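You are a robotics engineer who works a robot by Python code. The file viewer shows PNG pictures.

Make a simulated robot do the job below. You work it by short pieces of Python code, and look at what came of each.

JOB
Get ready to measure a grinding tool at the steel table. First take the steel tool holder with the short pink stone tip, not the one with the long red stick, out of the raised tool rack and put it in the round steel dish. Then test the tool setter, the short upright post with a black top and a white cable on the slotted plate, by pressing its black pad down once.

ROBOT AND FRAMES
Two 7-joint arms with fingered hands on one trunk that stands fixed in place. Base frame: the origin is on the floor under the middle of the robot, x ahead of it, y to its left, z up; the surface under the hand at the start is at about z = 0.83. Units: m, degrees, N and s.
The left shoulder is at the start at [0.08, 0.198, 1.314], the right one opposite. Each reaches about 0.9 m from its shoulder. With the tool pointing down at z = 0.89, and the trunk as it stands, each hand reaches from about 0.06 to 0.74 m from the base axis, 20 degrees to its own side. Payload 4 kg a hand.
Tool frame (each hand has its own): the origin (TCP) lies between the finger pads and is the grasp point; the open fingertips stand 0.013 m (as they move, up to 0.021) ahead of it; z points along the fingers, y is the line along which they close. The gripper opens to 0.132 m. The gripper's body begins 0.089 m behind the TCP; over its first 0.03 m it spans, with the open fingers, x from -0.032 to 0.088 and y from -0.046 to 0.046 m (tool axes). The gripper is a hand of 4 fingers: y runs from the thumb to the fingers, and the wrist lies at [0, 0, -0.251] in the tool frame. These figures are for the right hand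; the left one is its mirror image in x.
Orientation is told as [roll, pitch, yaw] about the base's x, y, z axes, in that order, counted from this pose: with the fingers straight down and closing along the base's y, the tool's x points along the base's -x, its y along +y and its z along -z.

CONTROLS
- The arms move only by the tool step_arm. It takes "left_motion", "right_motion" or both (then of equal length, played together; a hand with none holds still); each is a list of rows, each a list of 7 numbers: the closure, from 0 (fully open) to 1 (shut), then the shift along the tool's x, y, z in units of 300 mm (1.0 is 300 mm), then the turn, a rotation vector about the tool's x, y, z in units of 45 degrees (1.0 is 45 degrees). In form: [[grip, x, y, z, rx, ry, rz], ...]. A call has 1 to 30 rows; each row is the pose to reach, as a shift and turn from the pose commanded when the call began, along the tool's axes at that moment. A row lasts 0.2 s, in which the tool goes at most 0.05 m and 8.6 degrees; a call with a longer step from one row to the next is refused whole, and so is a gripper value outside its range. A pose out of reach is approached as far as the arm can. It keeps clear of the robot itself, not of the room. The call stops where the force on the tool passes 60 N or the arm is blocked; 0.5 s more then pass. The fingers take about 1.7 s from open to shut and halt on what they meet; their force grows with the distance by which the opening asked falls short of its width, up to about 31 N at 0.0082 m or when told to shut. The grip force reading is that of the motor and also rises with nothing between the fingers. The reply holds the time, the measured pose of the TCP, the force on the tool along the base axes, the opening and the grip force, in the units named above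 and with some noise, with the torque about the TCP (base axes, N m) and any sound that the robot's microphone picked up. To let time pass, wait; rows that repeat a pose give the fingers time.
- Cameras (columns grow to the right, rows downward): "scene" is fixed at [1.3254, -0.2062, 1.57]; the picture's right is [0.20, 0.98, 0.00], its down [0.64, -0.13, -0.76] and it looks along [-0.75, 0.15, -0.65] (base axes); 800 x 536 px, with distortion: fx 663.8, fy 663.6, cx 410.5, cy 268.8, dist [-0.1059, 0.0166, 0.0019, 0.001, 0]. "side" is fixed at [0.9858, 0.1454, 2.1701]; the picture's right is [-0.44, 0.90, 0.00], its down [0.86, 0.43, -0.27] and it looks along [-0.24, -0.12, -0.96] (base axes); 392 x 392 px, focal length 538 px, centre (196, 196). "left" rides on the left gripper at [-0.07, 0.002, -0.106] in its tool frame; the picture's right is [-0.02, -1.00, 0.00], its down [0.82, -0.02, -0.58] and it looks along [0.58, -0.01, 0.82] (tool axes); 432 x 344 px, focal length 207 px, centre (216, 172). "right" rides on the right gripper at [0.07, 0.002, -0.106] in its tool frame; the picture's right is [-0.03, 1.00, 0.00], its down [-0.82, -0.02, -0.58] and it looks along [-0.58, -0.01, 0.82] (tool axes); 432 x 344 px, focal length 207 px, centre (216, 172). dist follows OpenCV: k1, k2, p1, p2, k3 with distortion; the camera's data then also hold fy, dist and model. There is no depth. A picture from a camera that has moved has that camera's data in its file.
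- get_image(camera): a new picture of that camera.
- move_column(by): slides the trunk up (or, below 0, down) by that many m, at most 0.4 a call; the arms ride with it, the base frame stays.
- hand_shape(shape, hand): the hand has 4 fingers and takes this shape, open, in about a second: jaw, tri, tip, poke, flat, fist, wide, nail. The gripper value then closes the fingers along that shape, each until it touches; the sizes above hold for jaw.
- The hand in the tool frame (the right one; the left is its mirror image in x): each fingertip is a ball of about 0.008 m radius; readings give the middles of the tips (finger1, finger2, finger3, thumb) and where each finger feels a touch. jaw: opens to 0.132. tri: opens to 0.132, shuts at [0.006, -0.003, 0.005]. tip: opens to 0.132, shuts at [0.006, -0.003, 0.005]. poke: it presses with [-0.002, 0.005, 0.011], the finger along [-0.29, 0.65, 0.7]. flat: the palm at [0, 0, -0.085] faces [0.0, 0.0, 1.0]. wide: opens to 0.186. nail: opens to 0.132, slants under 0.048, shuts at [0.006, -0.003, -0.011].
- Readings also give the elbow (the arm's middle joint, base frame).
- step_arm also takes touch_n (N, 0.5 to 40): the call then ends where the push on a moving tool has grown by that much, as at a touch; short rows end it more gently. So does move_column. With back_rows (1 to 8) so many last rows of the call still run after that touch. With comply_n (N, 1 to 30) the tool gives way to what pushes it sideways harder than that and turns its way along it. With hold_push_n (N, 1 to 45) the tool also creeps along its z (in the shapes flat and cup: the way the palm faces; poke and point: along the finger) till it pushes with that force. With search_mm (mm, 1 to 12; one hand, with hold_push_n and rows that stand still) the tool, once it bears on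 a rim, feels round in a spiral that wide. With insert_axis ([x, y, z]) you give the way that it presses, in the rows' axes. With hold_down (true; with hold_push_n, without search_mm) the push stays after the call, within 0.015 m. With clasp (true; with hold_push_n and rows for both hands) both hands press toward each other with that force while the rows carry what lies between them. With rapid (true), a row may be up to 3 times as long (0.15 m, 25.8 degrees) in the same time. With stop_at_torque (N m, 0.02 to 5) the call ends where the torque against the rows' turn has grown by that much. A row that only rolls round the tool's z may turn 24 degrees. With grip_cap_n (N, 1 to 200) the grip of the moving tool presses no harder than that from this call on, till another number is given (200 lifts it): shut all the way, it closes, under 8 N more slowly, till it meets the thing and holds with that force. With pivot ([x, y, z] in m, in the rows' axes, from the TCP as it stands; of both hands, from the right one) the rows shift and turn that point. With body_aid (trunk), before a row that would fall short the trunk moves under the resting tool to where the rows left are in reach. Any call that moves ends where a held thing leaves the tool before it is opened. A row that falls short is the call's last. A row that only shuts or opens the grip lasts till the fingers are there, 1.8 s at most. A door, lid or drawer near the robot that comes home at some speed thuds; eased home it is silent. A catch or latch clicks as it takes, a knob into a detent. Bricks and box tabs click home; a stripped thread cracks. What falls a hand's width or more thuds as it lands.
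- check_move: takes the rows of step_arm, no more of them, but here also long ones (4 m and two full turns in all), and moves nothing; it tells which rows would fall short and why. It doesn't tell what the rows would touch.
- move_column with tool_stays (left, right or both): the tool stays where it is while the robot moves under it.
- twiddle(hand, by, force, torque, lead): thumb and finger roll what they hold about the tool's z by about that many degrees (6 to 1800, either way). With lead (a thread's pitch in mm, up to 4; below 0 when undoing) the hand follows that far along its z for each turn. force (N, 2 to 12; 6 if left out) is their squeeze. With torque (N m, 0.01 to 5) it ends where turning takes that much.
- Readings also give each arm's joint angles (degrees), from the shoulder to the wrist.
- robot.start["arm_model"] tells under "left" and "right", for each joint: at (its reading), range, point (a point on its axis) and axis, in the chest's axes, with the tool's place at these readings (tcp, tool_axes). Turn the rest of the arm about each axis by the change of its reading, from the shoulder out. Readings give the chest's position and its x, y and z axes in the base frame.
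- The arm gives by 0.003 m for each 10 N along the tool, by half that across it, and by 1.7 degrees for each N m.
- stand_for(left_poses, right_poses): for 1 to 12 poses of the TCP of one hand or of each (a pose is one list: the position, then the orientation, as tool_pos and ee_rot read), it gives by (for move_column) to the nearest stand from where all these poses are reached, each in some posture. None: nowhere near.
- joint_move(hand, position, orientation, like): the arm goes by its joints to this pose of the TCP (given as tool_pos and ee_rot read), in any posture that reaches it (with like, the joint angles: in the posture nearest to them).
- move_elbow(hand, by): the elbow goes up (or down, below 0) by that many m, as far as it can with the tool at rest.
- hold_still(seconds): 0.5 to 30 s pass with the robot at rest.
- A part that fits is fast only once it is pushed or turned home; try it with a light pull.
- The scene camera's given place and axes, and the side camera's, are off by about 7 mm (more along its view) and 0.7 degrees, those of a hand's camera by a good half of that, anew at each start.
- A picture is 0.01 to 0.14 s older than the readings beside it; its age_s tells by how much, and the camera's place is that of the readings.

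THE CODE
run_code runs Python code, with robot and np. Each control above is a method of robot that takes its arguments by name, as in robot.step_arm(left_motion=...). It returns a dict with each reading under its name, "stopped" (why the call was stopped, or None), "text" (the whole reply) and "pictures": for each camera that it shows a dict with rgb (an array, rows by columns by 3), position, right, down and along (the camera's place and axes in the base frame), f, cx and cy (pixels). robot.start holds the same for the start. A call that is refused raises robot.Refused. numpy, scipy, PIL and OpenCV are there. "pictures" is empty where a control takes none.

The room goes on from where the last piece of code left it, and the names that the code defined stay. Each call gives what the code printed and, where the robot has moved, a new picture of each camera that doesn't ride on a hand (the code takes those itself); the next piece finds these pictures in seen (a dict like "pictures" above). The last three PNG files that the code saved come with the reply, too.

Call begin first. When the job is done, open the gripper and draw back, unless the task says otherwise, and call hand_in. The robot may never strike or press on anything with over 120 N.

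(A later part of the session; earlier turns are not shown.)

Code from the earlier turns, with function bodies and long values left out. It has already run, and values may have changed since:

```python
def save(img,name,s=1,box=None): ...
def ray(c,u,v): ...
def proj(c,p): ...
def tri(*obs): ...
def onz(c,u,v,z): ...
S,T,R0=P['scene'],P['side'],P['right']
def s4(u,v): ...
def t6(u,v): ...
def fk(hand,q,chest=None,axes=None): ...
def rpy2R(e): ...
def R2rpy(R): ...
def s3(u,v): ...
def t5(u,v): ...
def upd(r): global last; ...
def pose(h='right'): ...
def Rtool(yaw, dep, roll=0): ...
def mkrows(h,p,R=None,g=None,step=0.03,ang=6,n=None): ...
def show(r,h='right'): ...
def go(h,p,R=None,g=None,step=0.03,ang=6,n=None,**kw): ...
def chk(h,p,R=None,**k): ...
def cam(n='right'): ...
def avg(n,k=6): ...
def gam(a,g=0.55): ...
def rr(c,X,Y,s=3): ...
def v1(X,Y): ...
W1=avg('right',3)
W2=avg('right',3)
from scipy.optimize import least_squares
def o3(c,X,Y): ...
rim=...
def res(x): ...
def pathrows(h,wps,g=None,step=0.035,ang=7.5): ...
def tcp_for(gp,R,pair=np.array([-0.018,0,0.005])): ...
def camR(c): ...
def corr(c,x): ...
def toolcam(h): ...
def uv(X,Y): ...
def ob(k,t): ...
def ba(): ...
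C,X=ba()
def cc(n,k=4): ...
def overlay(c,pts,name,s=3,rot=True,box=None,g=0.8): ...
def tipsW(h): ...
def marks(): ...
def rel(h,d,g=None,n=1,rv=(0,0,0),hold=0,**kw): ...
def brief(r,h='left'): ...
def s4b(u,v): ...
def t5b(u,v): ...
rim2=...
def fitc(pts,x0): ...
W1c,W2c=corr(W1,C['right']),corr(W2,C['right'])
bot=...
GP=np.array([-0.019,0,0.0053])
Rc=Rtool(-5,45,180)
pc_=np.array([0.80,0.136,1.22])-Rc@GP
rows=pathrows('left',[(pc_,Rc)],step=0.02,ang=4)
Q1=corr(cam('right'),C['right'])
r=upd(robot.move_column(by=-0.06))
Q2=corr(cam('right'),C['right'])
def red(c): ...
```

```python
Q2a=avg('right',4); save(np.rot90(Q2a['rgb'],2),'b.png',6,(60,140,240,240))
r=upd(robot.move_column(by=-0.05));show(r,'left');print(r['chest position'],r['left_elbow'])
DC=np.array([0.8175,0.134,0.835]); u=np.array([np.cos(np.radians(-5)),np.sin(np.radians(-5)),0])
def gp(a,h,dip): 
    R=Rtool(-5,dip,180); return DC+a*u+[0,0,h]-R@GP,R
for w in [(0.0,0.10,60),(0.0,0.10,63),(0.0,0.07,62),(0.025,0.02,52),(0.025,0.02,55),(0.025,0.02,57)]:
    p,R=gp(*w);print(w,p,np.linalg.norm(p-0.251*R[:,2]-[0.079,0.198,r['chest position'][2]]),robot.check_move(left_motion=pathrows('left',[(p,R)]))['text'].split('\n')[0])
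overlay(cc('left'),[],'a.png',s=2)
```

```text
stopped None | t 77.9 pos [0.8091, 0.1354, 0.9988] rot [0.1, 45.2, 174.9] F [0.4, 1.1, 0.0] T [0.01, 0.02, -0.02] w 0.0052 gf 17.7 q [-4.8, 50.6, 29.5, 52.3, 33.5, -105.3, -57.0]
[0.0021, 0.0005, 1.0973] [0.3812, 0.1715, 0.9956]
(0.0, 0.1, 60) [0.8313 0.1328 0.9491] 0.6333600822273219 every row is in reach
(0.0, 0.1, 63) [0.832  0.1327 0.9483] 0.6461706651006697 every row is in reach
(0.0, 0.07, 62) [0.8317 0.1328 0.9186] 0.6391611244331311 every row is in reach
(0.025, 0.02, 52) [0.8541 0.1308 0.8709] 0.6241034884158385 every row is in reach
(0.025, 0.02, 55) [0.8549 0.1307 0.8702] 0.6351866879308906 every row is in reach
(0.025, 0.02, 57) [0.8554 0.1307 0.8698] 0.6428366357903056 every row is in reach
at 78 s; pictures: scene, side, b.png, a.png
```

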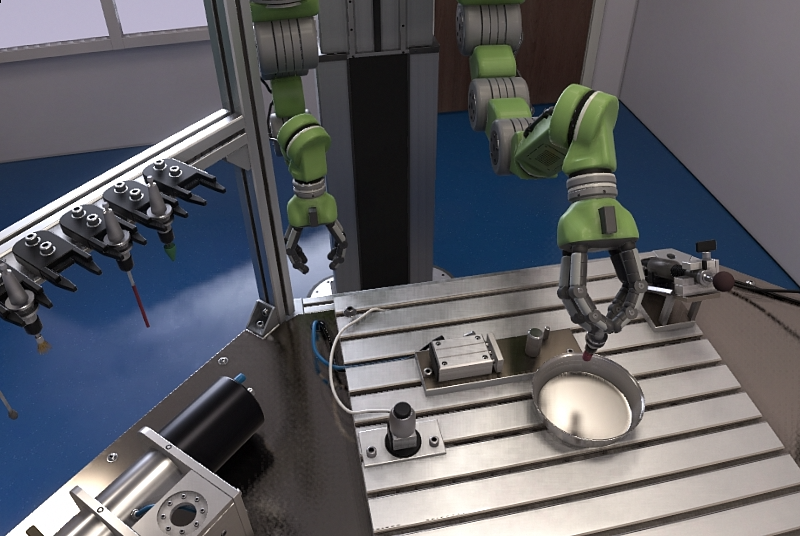

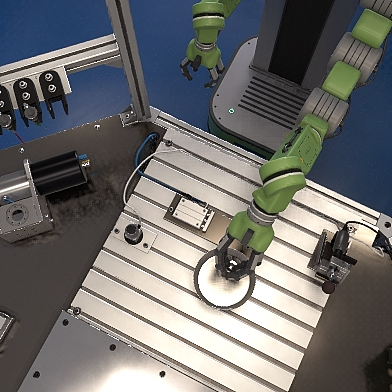

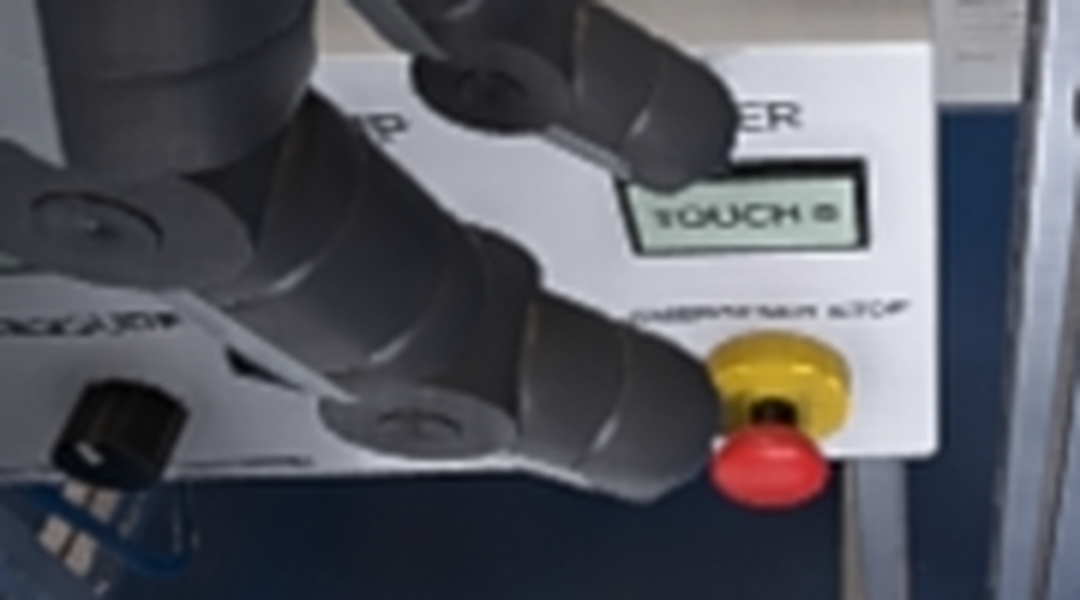

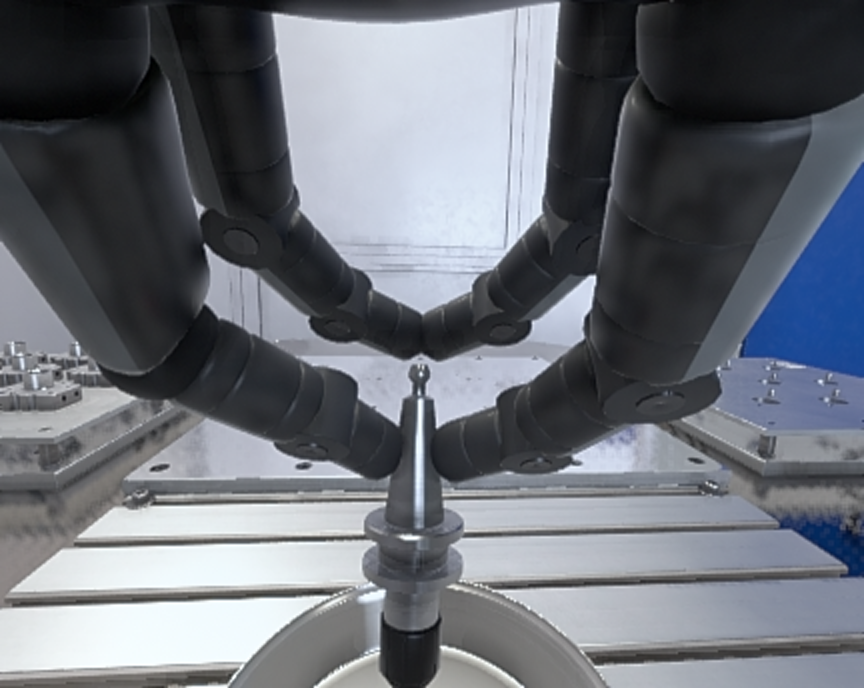

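```python
p,R=gp(-0.008,0.09,60)
r=go('left',p,R,step=0.008,ang=2.5,touch_n=4);brief(r)
r=upd(robot.hold_still(seconds=1.5));brief(r)
def hmarks(phi=30):
    p,R=pose('left');g=p+R@GP;t=R@np.array([-np.cos(np.radians(phi)),0,np.sin(np.radians(phi))])
    print('grip',g,'tip',g+0.085*t)
    return [(g+0.085*t,0.001,(0,255,0)),(g-0.023*t,0.001,(0,255,0)),(g+0.0185*t,0.0125,(0,255,0))]
def views(phi=30):
    m=hmarks(phi)
    overlay(cc('left',2),m,'a.png',s=4,box=(90,130,340,344))
    overlay(cc('scene',2),m,'b.png',s=5,rot=False,box=(490,270,690,470))
    overlay(cc('side',2),m,'c.png',s=8,rot=False,box=(175,205,285,320))
views()
```

```text
stopped None | t 80.8 pos [0.824, 0.1341, 0.9386] rot [-0.1, 30.1, 174.9] F [0.4, -0.7, -0.3] T [-0.01, 0.0, -0.04] w 0.0052 gf 17.9 q [-4.9, 69.4, 15.1, 31.3, 32.5, -103.5, -57.8]
["left joints allow a turn about the tool's z of: [110.0, -230.0]"]
  tips [[-0.0183, 0.0101, 0.005], [0.0182, 0.0048, 0.0039], [0.0175, -0.0051, 0.004], [-0.0184, -0.011, 0.0048]] touch [[-0.0192, 0.0058, 0.0062], None, None, [-0.0189, -0.0067, 0.0062]] meanF None
  tips [[-0.0183, 0.0101, 0.005], [0.0182, 0.0048, 0.0039], [0.0175, -0.0051, 0.004], [-0.0184, -0.011, 0.0048]] touch [[-0.0181, 0.0058, 0.0062], None, None, [-0.0191, -0.0057, 0.0056]] meanF [-0.2, 0.12, -0.64]
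grip [0.8103 0.1352 0.9247] tip [0.7681 0.1391 0.851 ]
at 82 s; pictures: scene, side, a.png, b.png, c.png
```

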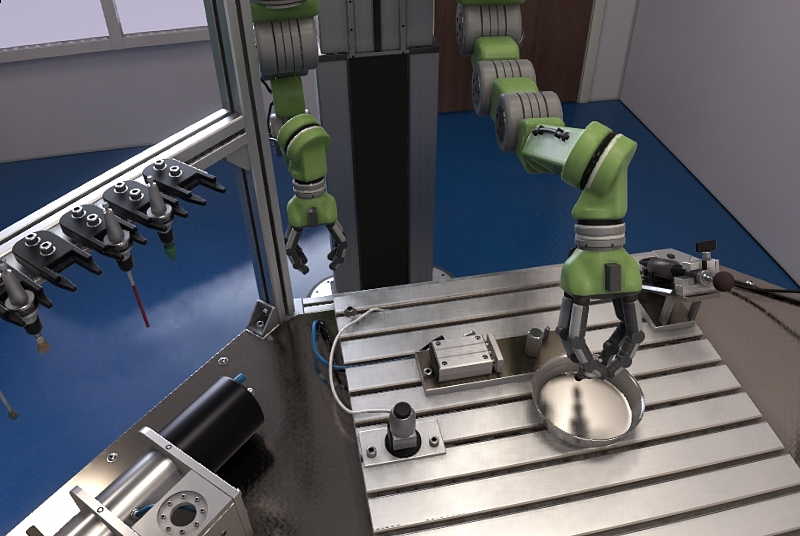

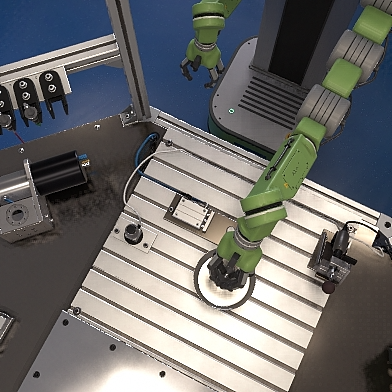

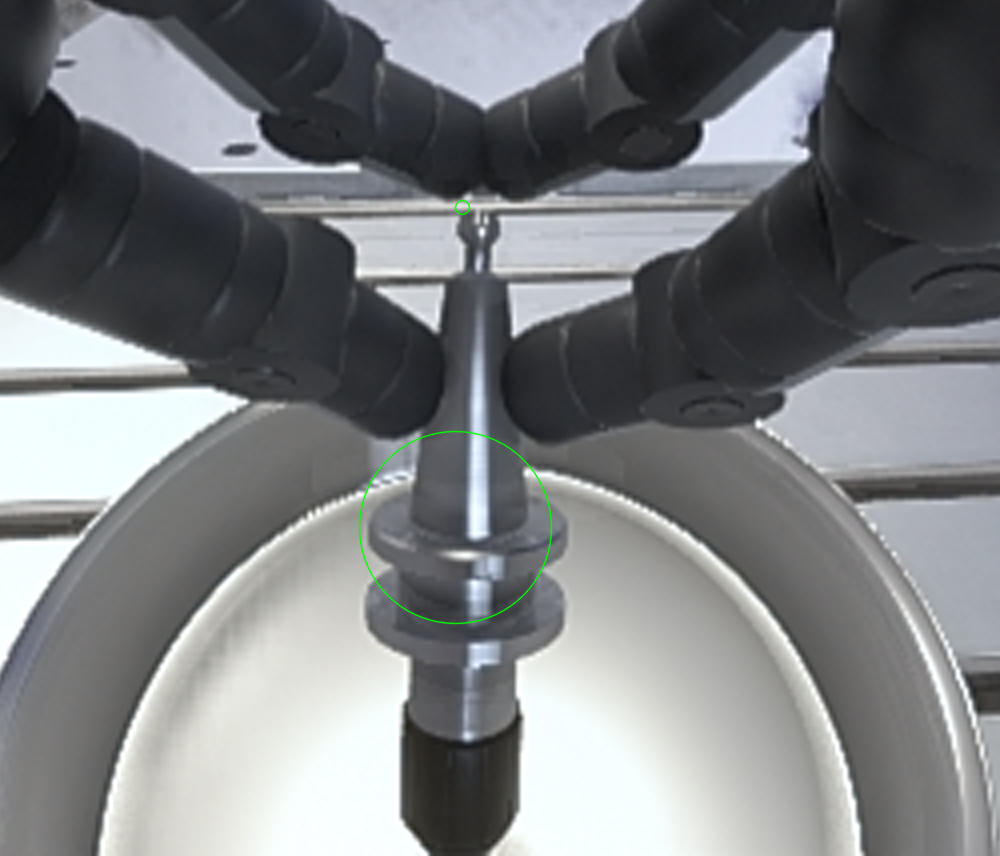

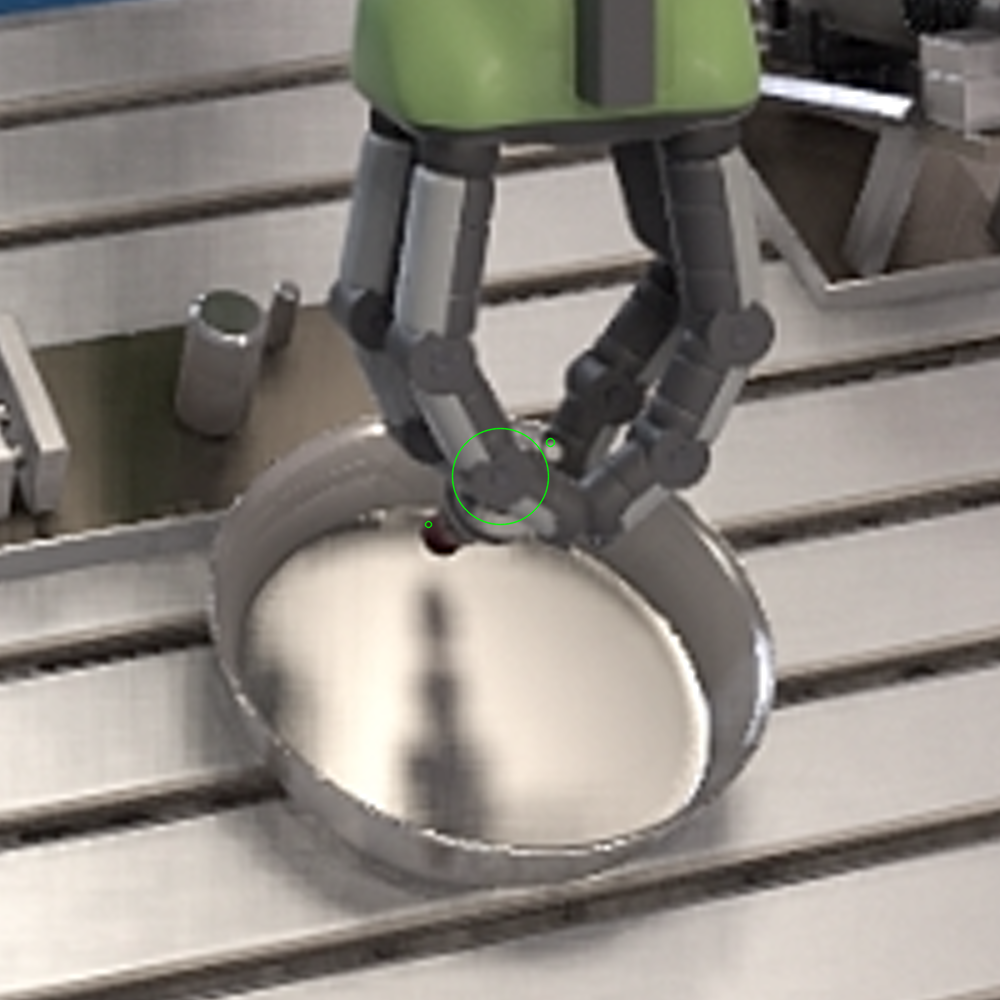

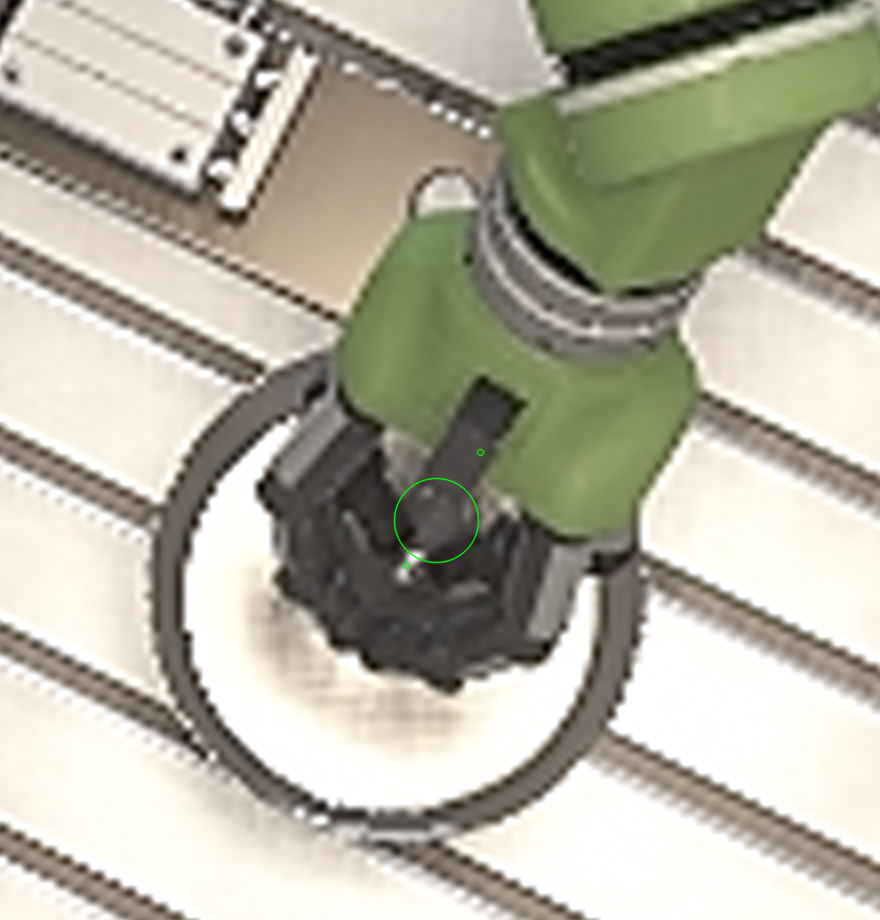

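```python
r=rel('left',[0,0,0],hold=4,grip_cap_n=8);brief(r)
r=rel('left',[0.002,0,-0.022],n=22,touch_n=1.5);brief(r)
r=upd(robot.hold_still(seconds=1.5));brief(r)
views()
```

```text
stopped None | t 83.7 pos [0.824, 0.134, 0.9388] rot [-0.1, 30.1, 174.9] F [-0.1, 0.3, -1.1] T [0.0, -0.01, -0.02] w 0.0041 gf 8.5 q [-4.9, 69.4, 15.1, 31.4, 32.5, -103.5, -57.8]
["left joints allow a turn about the tool's z of: [110.0, -230.0]"]
  tips [[-0.0175, 0.0108, 0.0057], [0.0182, 0.0048, 0.0039], [0.0187, -0.0059, 0.0036], [-0.0184, -0.011, 0.0048]] touch [[-0.0182, 0.0055, 0.0054], None, None, [-0.0186, -0.0055, 0.0061]] meanF [0.29, -0.1, -0.34]
stopped stopped in row 9 (left hand): the force on the tool changed by as much as was asked; the commanded pose now lies on the row's line, as far along as the tool got | t 86.1 pos [0.8233, 0.1343, 0.9304] rot [-0.1, 30.1, 174.9] F [-0.1, 0.8, 0.3] T [-0.01, 0.03, 0.02] w 0.004 gf 7.9 q [-4.9, 68.5, 15.0, 31.7, 32.1, -102.8, -58.1]
["left joints allow a turn about the tool's z of: [110.0, -230.0]", "stopped in row 9 (left hand): the force on the tool changed by as much as was asked; the commanded pose now lies on the row's line, as far along as the tool got"]
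  tips [[-0.0175, 0.0108, 0.0057], [0.0182, 0.0048, 0.0039], [0.0187, -0.0059, 0.0036], [-0.0184, -0.011, 0.0048]] touch [[-0.0192, 0.0054, 0.0054], None, None, [-0.0186, -0.0056, 0.0062]] meanF None
  tips [[-0.0175, 0.0108, 0.0057], [0.0182, 0.0048, 0.0039], [0.0187, -0.0059, 0.0036], [-0.0184, -0.011, 0.0048]] touch [[-0.0189, 0.0053, 0.0073], None, None, [-0.0186, -0.0055, 0.0062]] meanF [-0.13, 0.01, -0.47]
grip [0.8097 0.1354 0.9164] tip [0.7675 0.1393 0.8427]
at 88 s; pictures: scene, side, a.png, b.png, c.png
```

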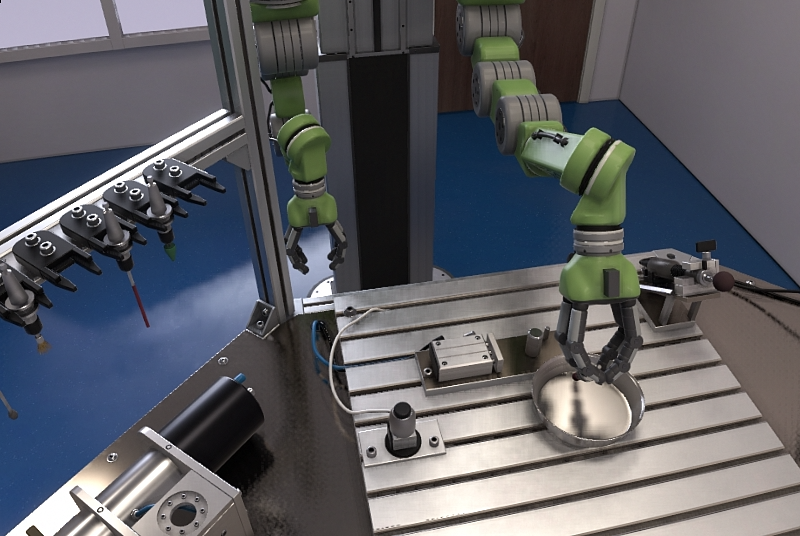

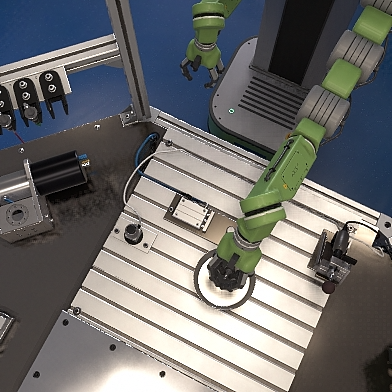

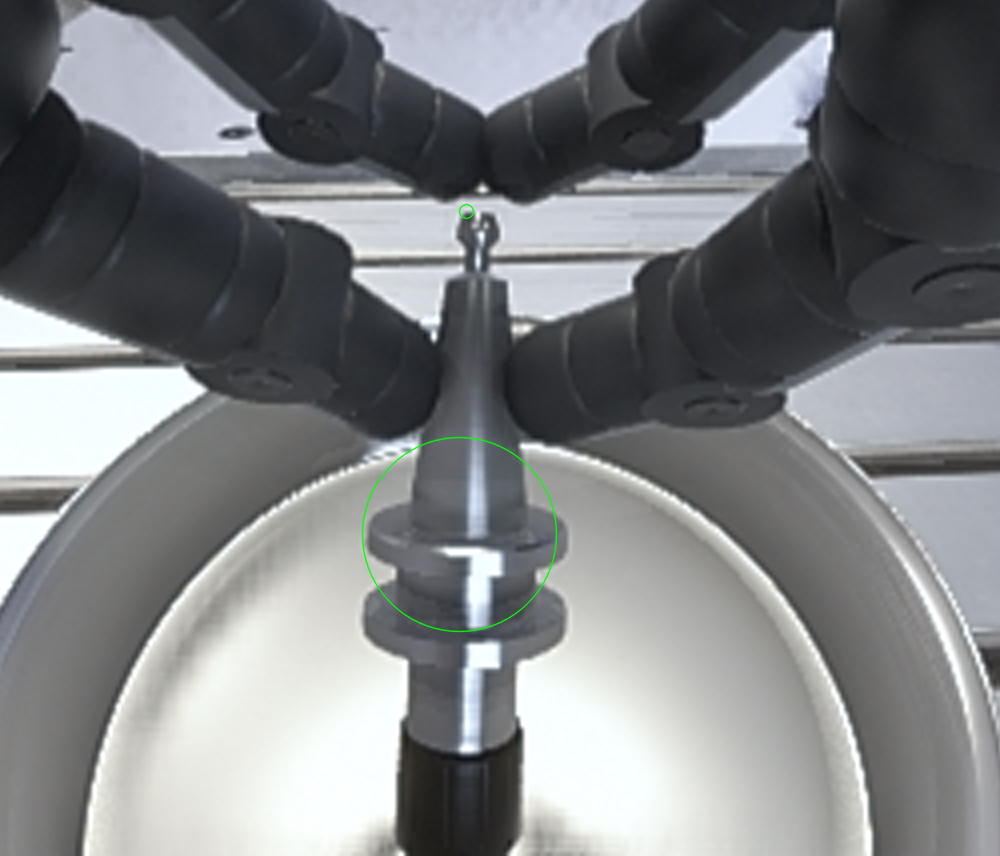

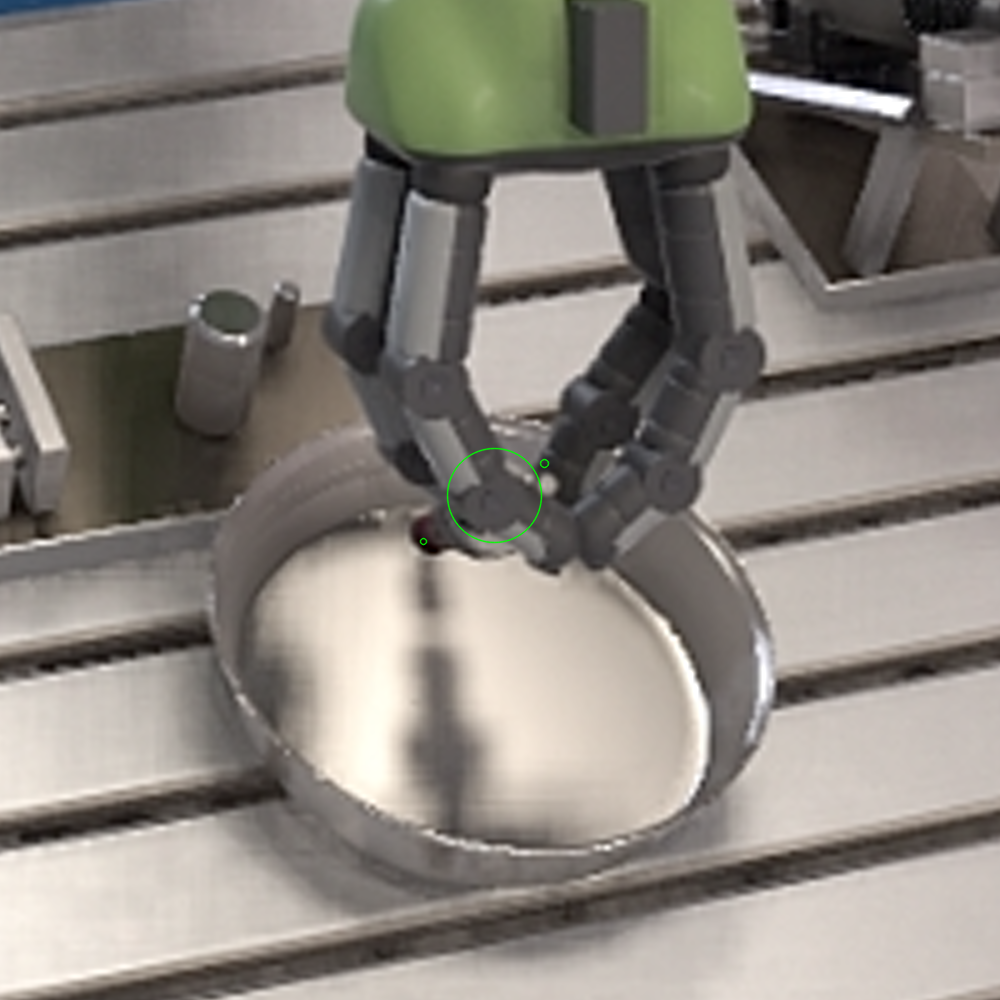

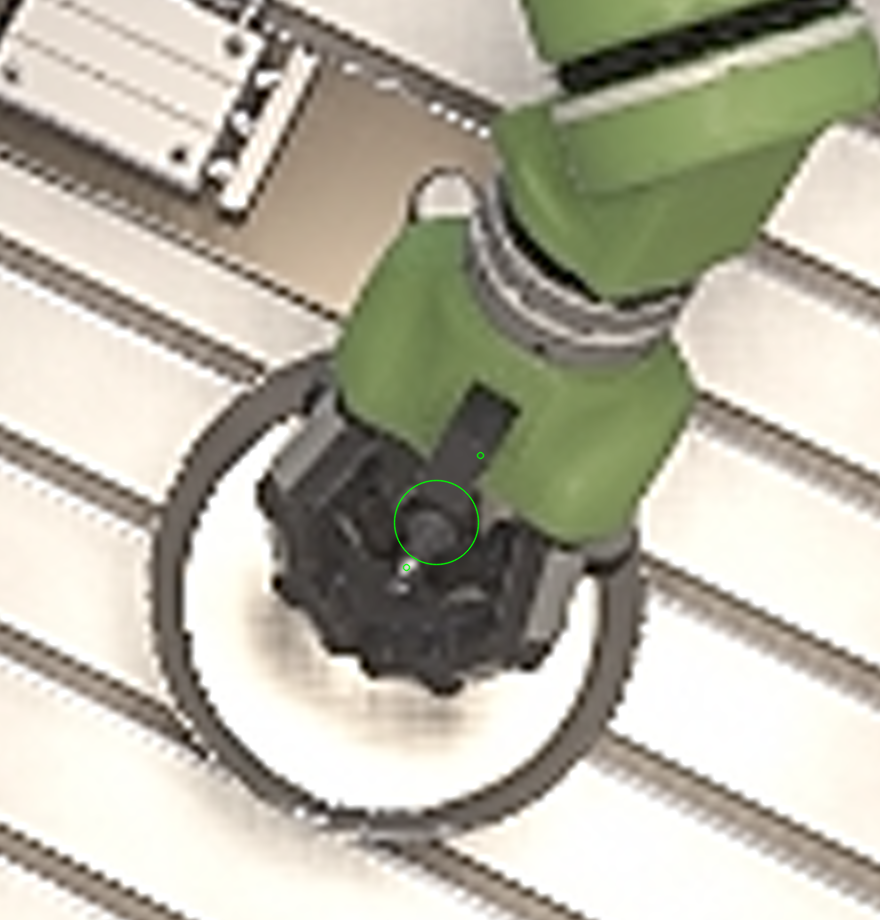

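```python
DC=np.array([0.8175,0.134,0.840])
def arc(inc,dip,tipa=-0.052): 
    i=np.radians(inc); return gp(tipa+0.085*np.sin(i),0.085*np.cos(i)+0.003,dip)
def runarc(wps,**kw):
    rows=pathrows('left',wps,step=0.002,ang=1);print(len(rows))
    r=upd(robot.step_arm(left_motion=rows,**kw));show(r,'left');brief(r);return r
r=runarc([arc(37,59),arc(45,58),arc(53,56.5)],touch_n=4)
r=upd(robot.hold_still(seconds=1));brief(r)
views(56.5-53)
```

```text
17
stopped None | t 91.5 pos [0.8471, 0.1316, 0.9091] rot [-0.2, 33.2, 175.1] F [1.0, -0.3, -0.9] T [0.0, 0.02, -0.02] w 0.0043 gf 3.5 q [-5.1, 71.3, 8.8, 30.1, 27.1, -91.8, -62.5]
["left joints allow a turn about the tool's z of: [110.0, -240.0]"]
  tips [[-0.0175, 0.0108, 0.0057], [0.0186, 0.0067, 0.0037], [0.0181, -0.0062, 0.0053], [-0.0184, -0.011, 0.0048]] touch [[-0.0188, 0.0049, 0.0078], None, None, [-0.0188, -0.0045, 0.0064]] meanF None
  tips [[-0.0175, 0.0108, 0.0057], [0.0186, 0.0067, 0.0037], [0.0185, -0.0074, 0.0033], [-0.0184, -0.011, 0.0048]] touch [[-0.0183, 0.005, 0.0066], None, None, [-0.019, -0.0052, 0.0073]] meanF [0.05, 0.32, -0.27]
grip [0.834  0.1321 0.8937] tip [0.7661 0.1379 0.8429]
at 92 s; pictures: scene, side, a.png, b.png, c.png
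```

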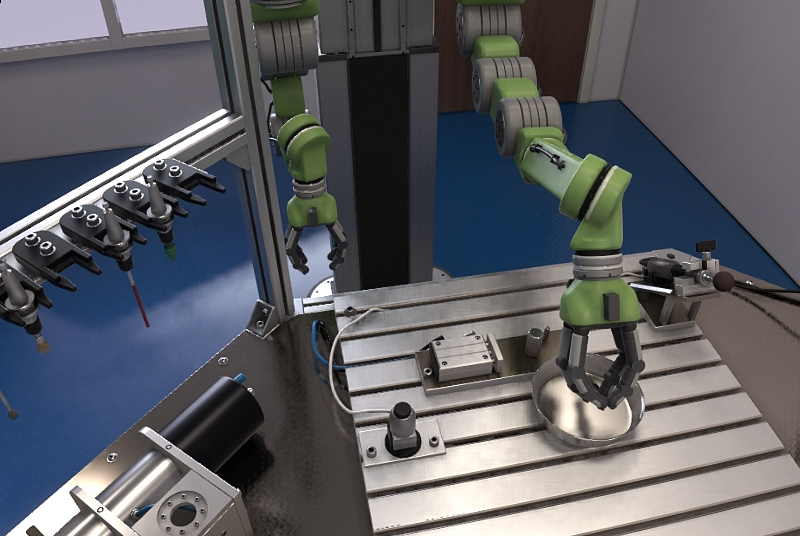

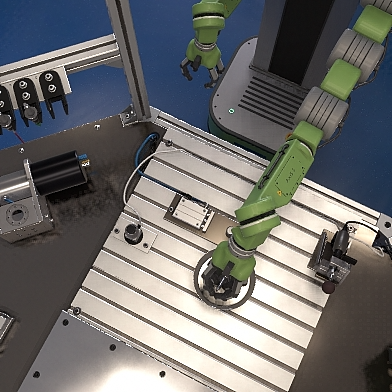

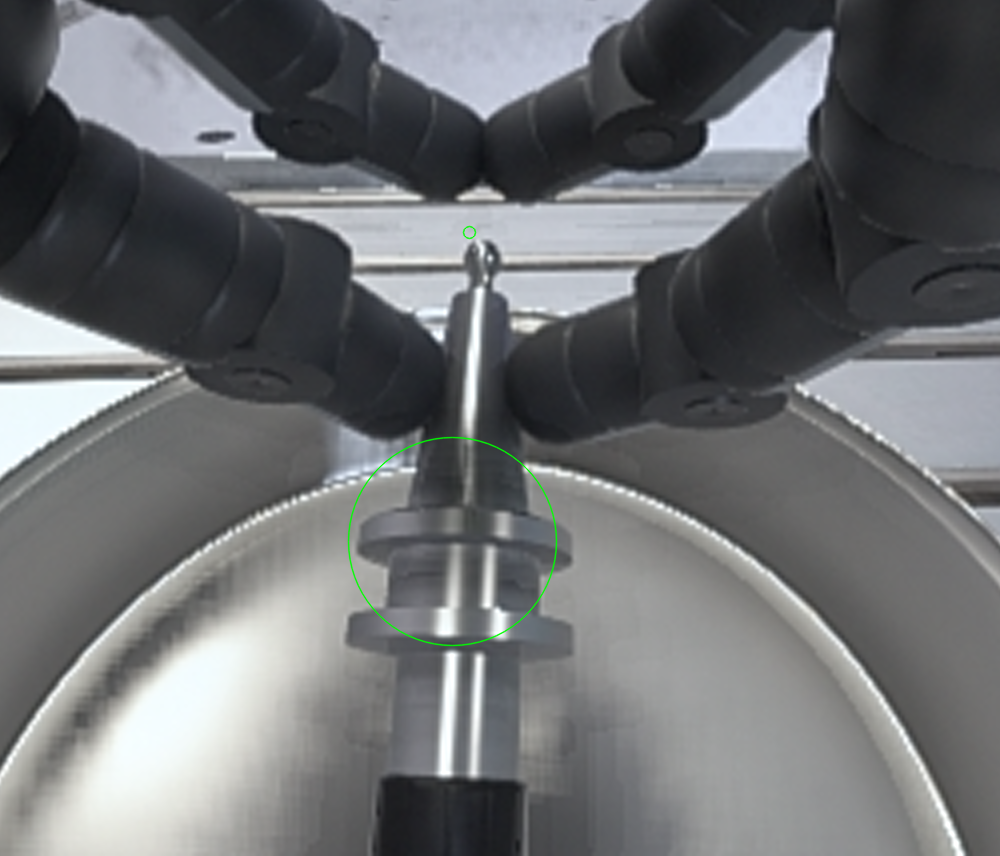

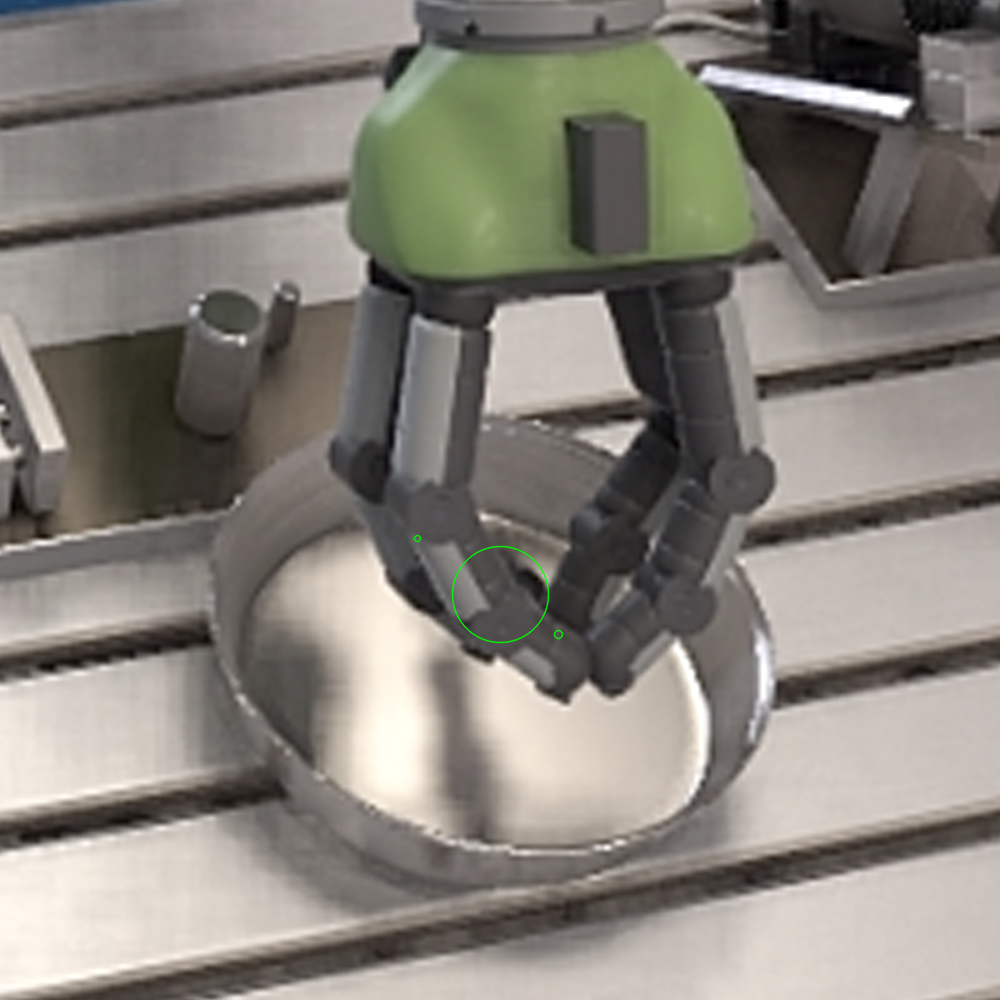

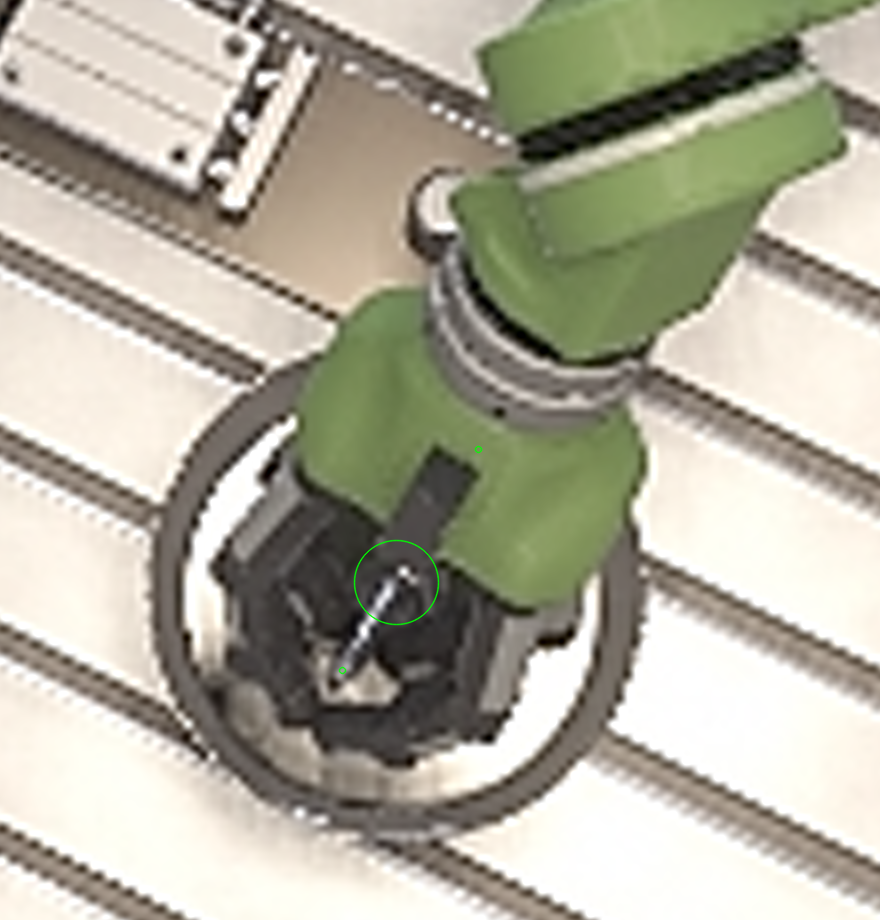

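```python
r=runarc([arc(61,55),arc(69,54),arc(76,53.5)],touch_n=3)
r=upd(robot.hold_still(seconds=0.5));brief(r)
views(53.5-76)
```

```text
18
stopped None | t 96.6 pos [0.859, 0.1299, 0.8811] rot [0.3, 36.5, 175.3] F [1.1, 0.4, 0.5] T [0.02, 0.0, 0.0] w 0.0 gf 4.1 q [-4.9, 68.8, 6.7, 31.7, 24.4, -83.7, -65.8]
["left joints allow a turn about the tool's z of: [100.0, -240.0]"]
  tips [[-0.0176, 0.0054, 0.0047], [0.0176, 0.0064, 0.0054], [0.018, -0.0063, 0.0062], [-0.0178, -0.007, 0.0047]] touch None meanF None
  tips [[-0.0176, 0.0054, 0.0047], [0.0176, 0.0064, 0.0054], [0.018, -0.0063, 0.0062], [-0.0178, -0.007, 0.0047]] touch None meanF [0.15, 0.01, 0.61]
grip [0.847  0.1308 0.8654] tip [0.7648 0.1377 0.8449]
at 97 s; pictures: scene, side, a.png, b.png, c.png
```

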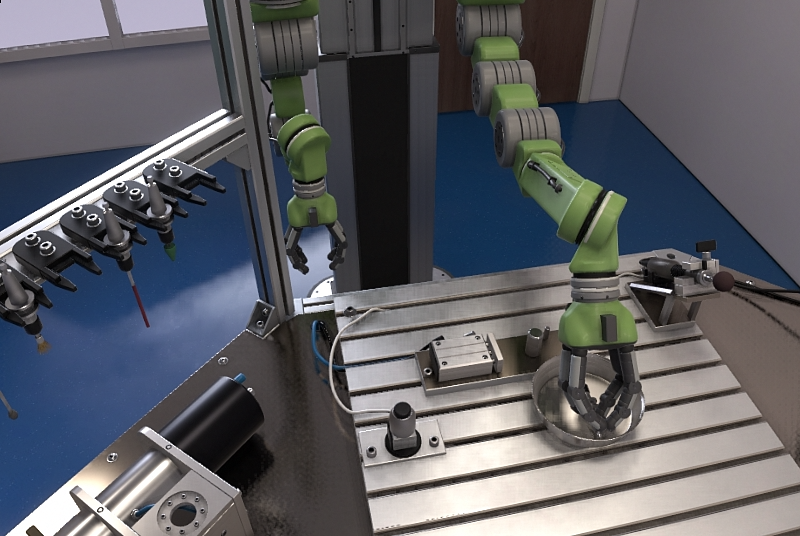

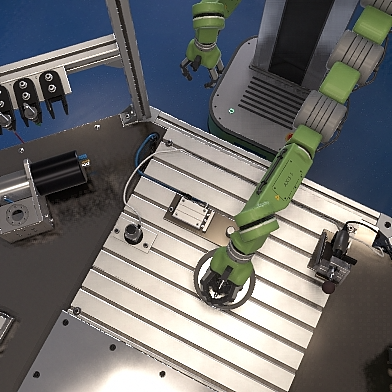

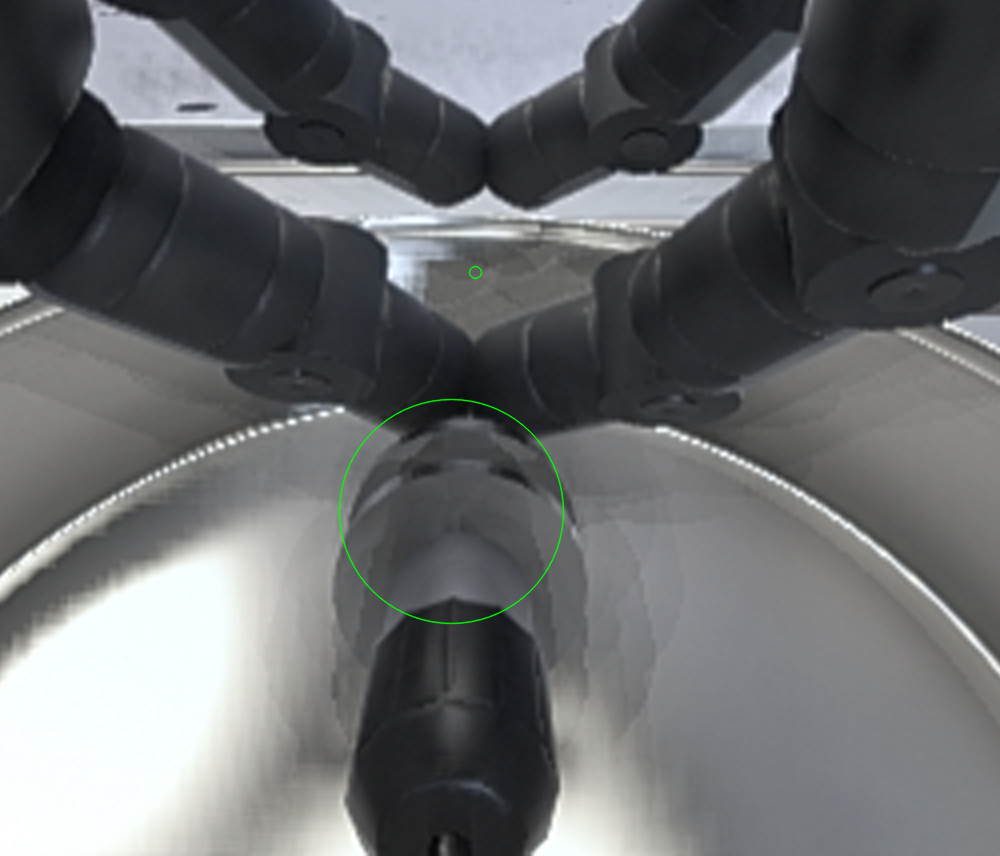

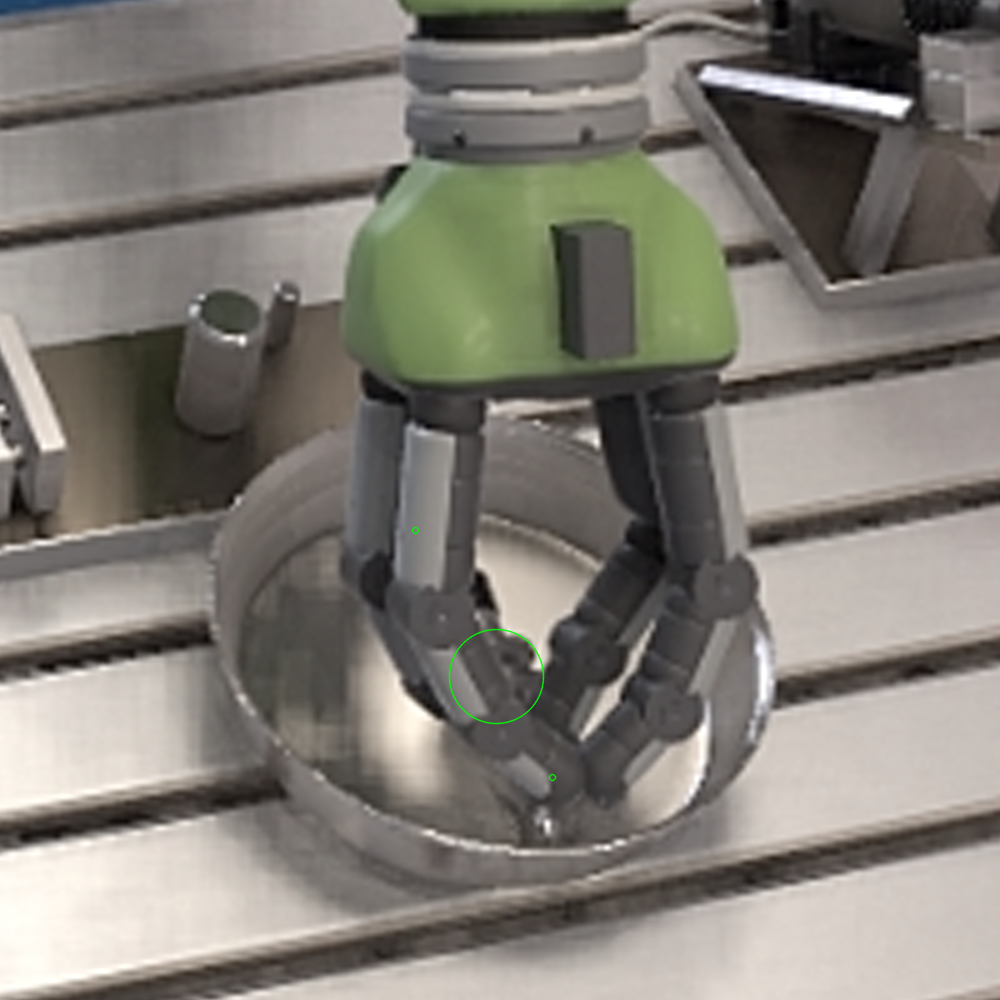

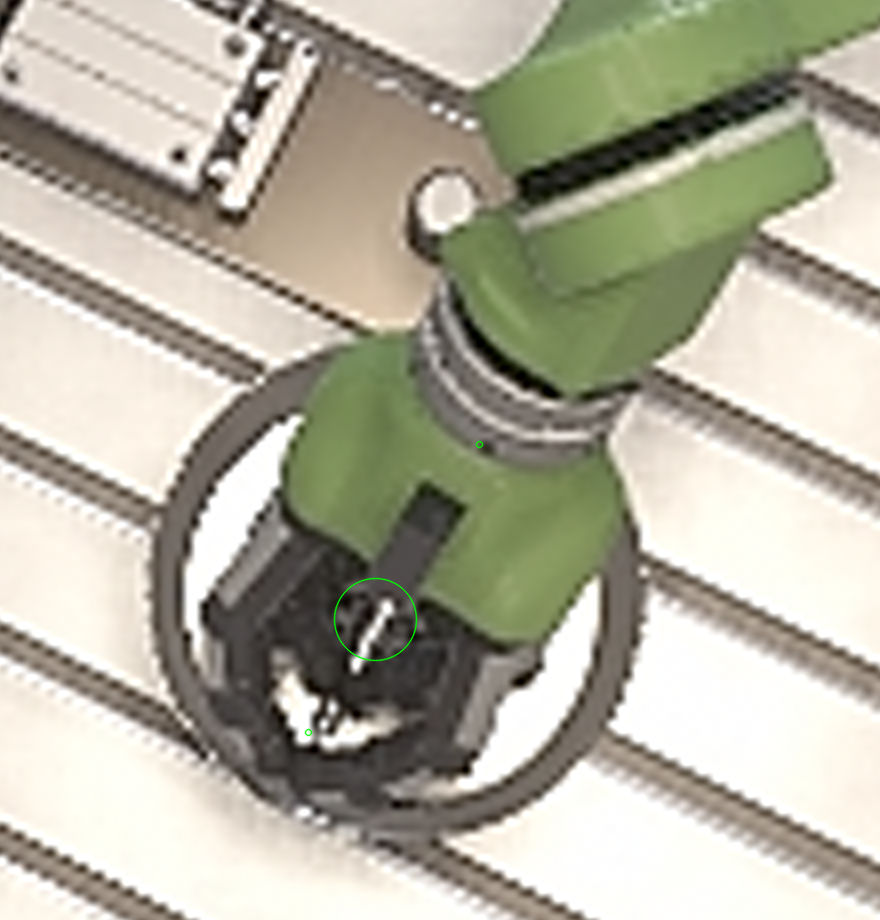

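```python
r=rel('left',[-0.005,0,0.03],n=6,touch_n=4)
r=rel('left',[-0.05,0,0.10],n=6,g=0.6)
r=upd(robot.hold_still(seconds=2))
overlay(cc('left',2),[],'a.png',s=2)
overlay(cc('scene',2),[],'b.png',s=5,rot=False,box=(490,300,690,470))
overlay(cc('side',2),[],'c.png',s=8,rot=False,box=(175,205,285,320))
```

```text
stopped stopped in row 5 (left hand): the held thing left the tool; the commanded pose is now the measured one | t 98.4 pos [0.8601, 0.132, 0.8925] rot [0.3, 36.5, 175.3] F [0.0, 0.1, 0.3] T [0.0, 0.01, -0.01] w 0.0 gf 6.4 q [-4.8, 69.2, 7.8, 31.5, 25.0, -85.4, -65.2]
["left joints allow a turn about the tool's z of: [100.0, -240.0]", 'stopped in row 5 (left hand): the held thing left the tool; the commanded pose is now the measured one']
stopped None | t 100.1 pos [0.8082, 0.1303, 0.9927] rot [0.3, 36.6, 175.3] F [-0.1, 0.8, -0.3] T [-0.01, 0.01, 0.03] w 0.0522 gf 0.1 q [-5.2, 59.8, 27.1, 40.4, 35.7, -110.4, -53.8]
["left joints allow a turn about the tool's z of: [120.0, -230.0]"]
at 102 s; pictures: scene, side, a.png, b.png, c.png
```

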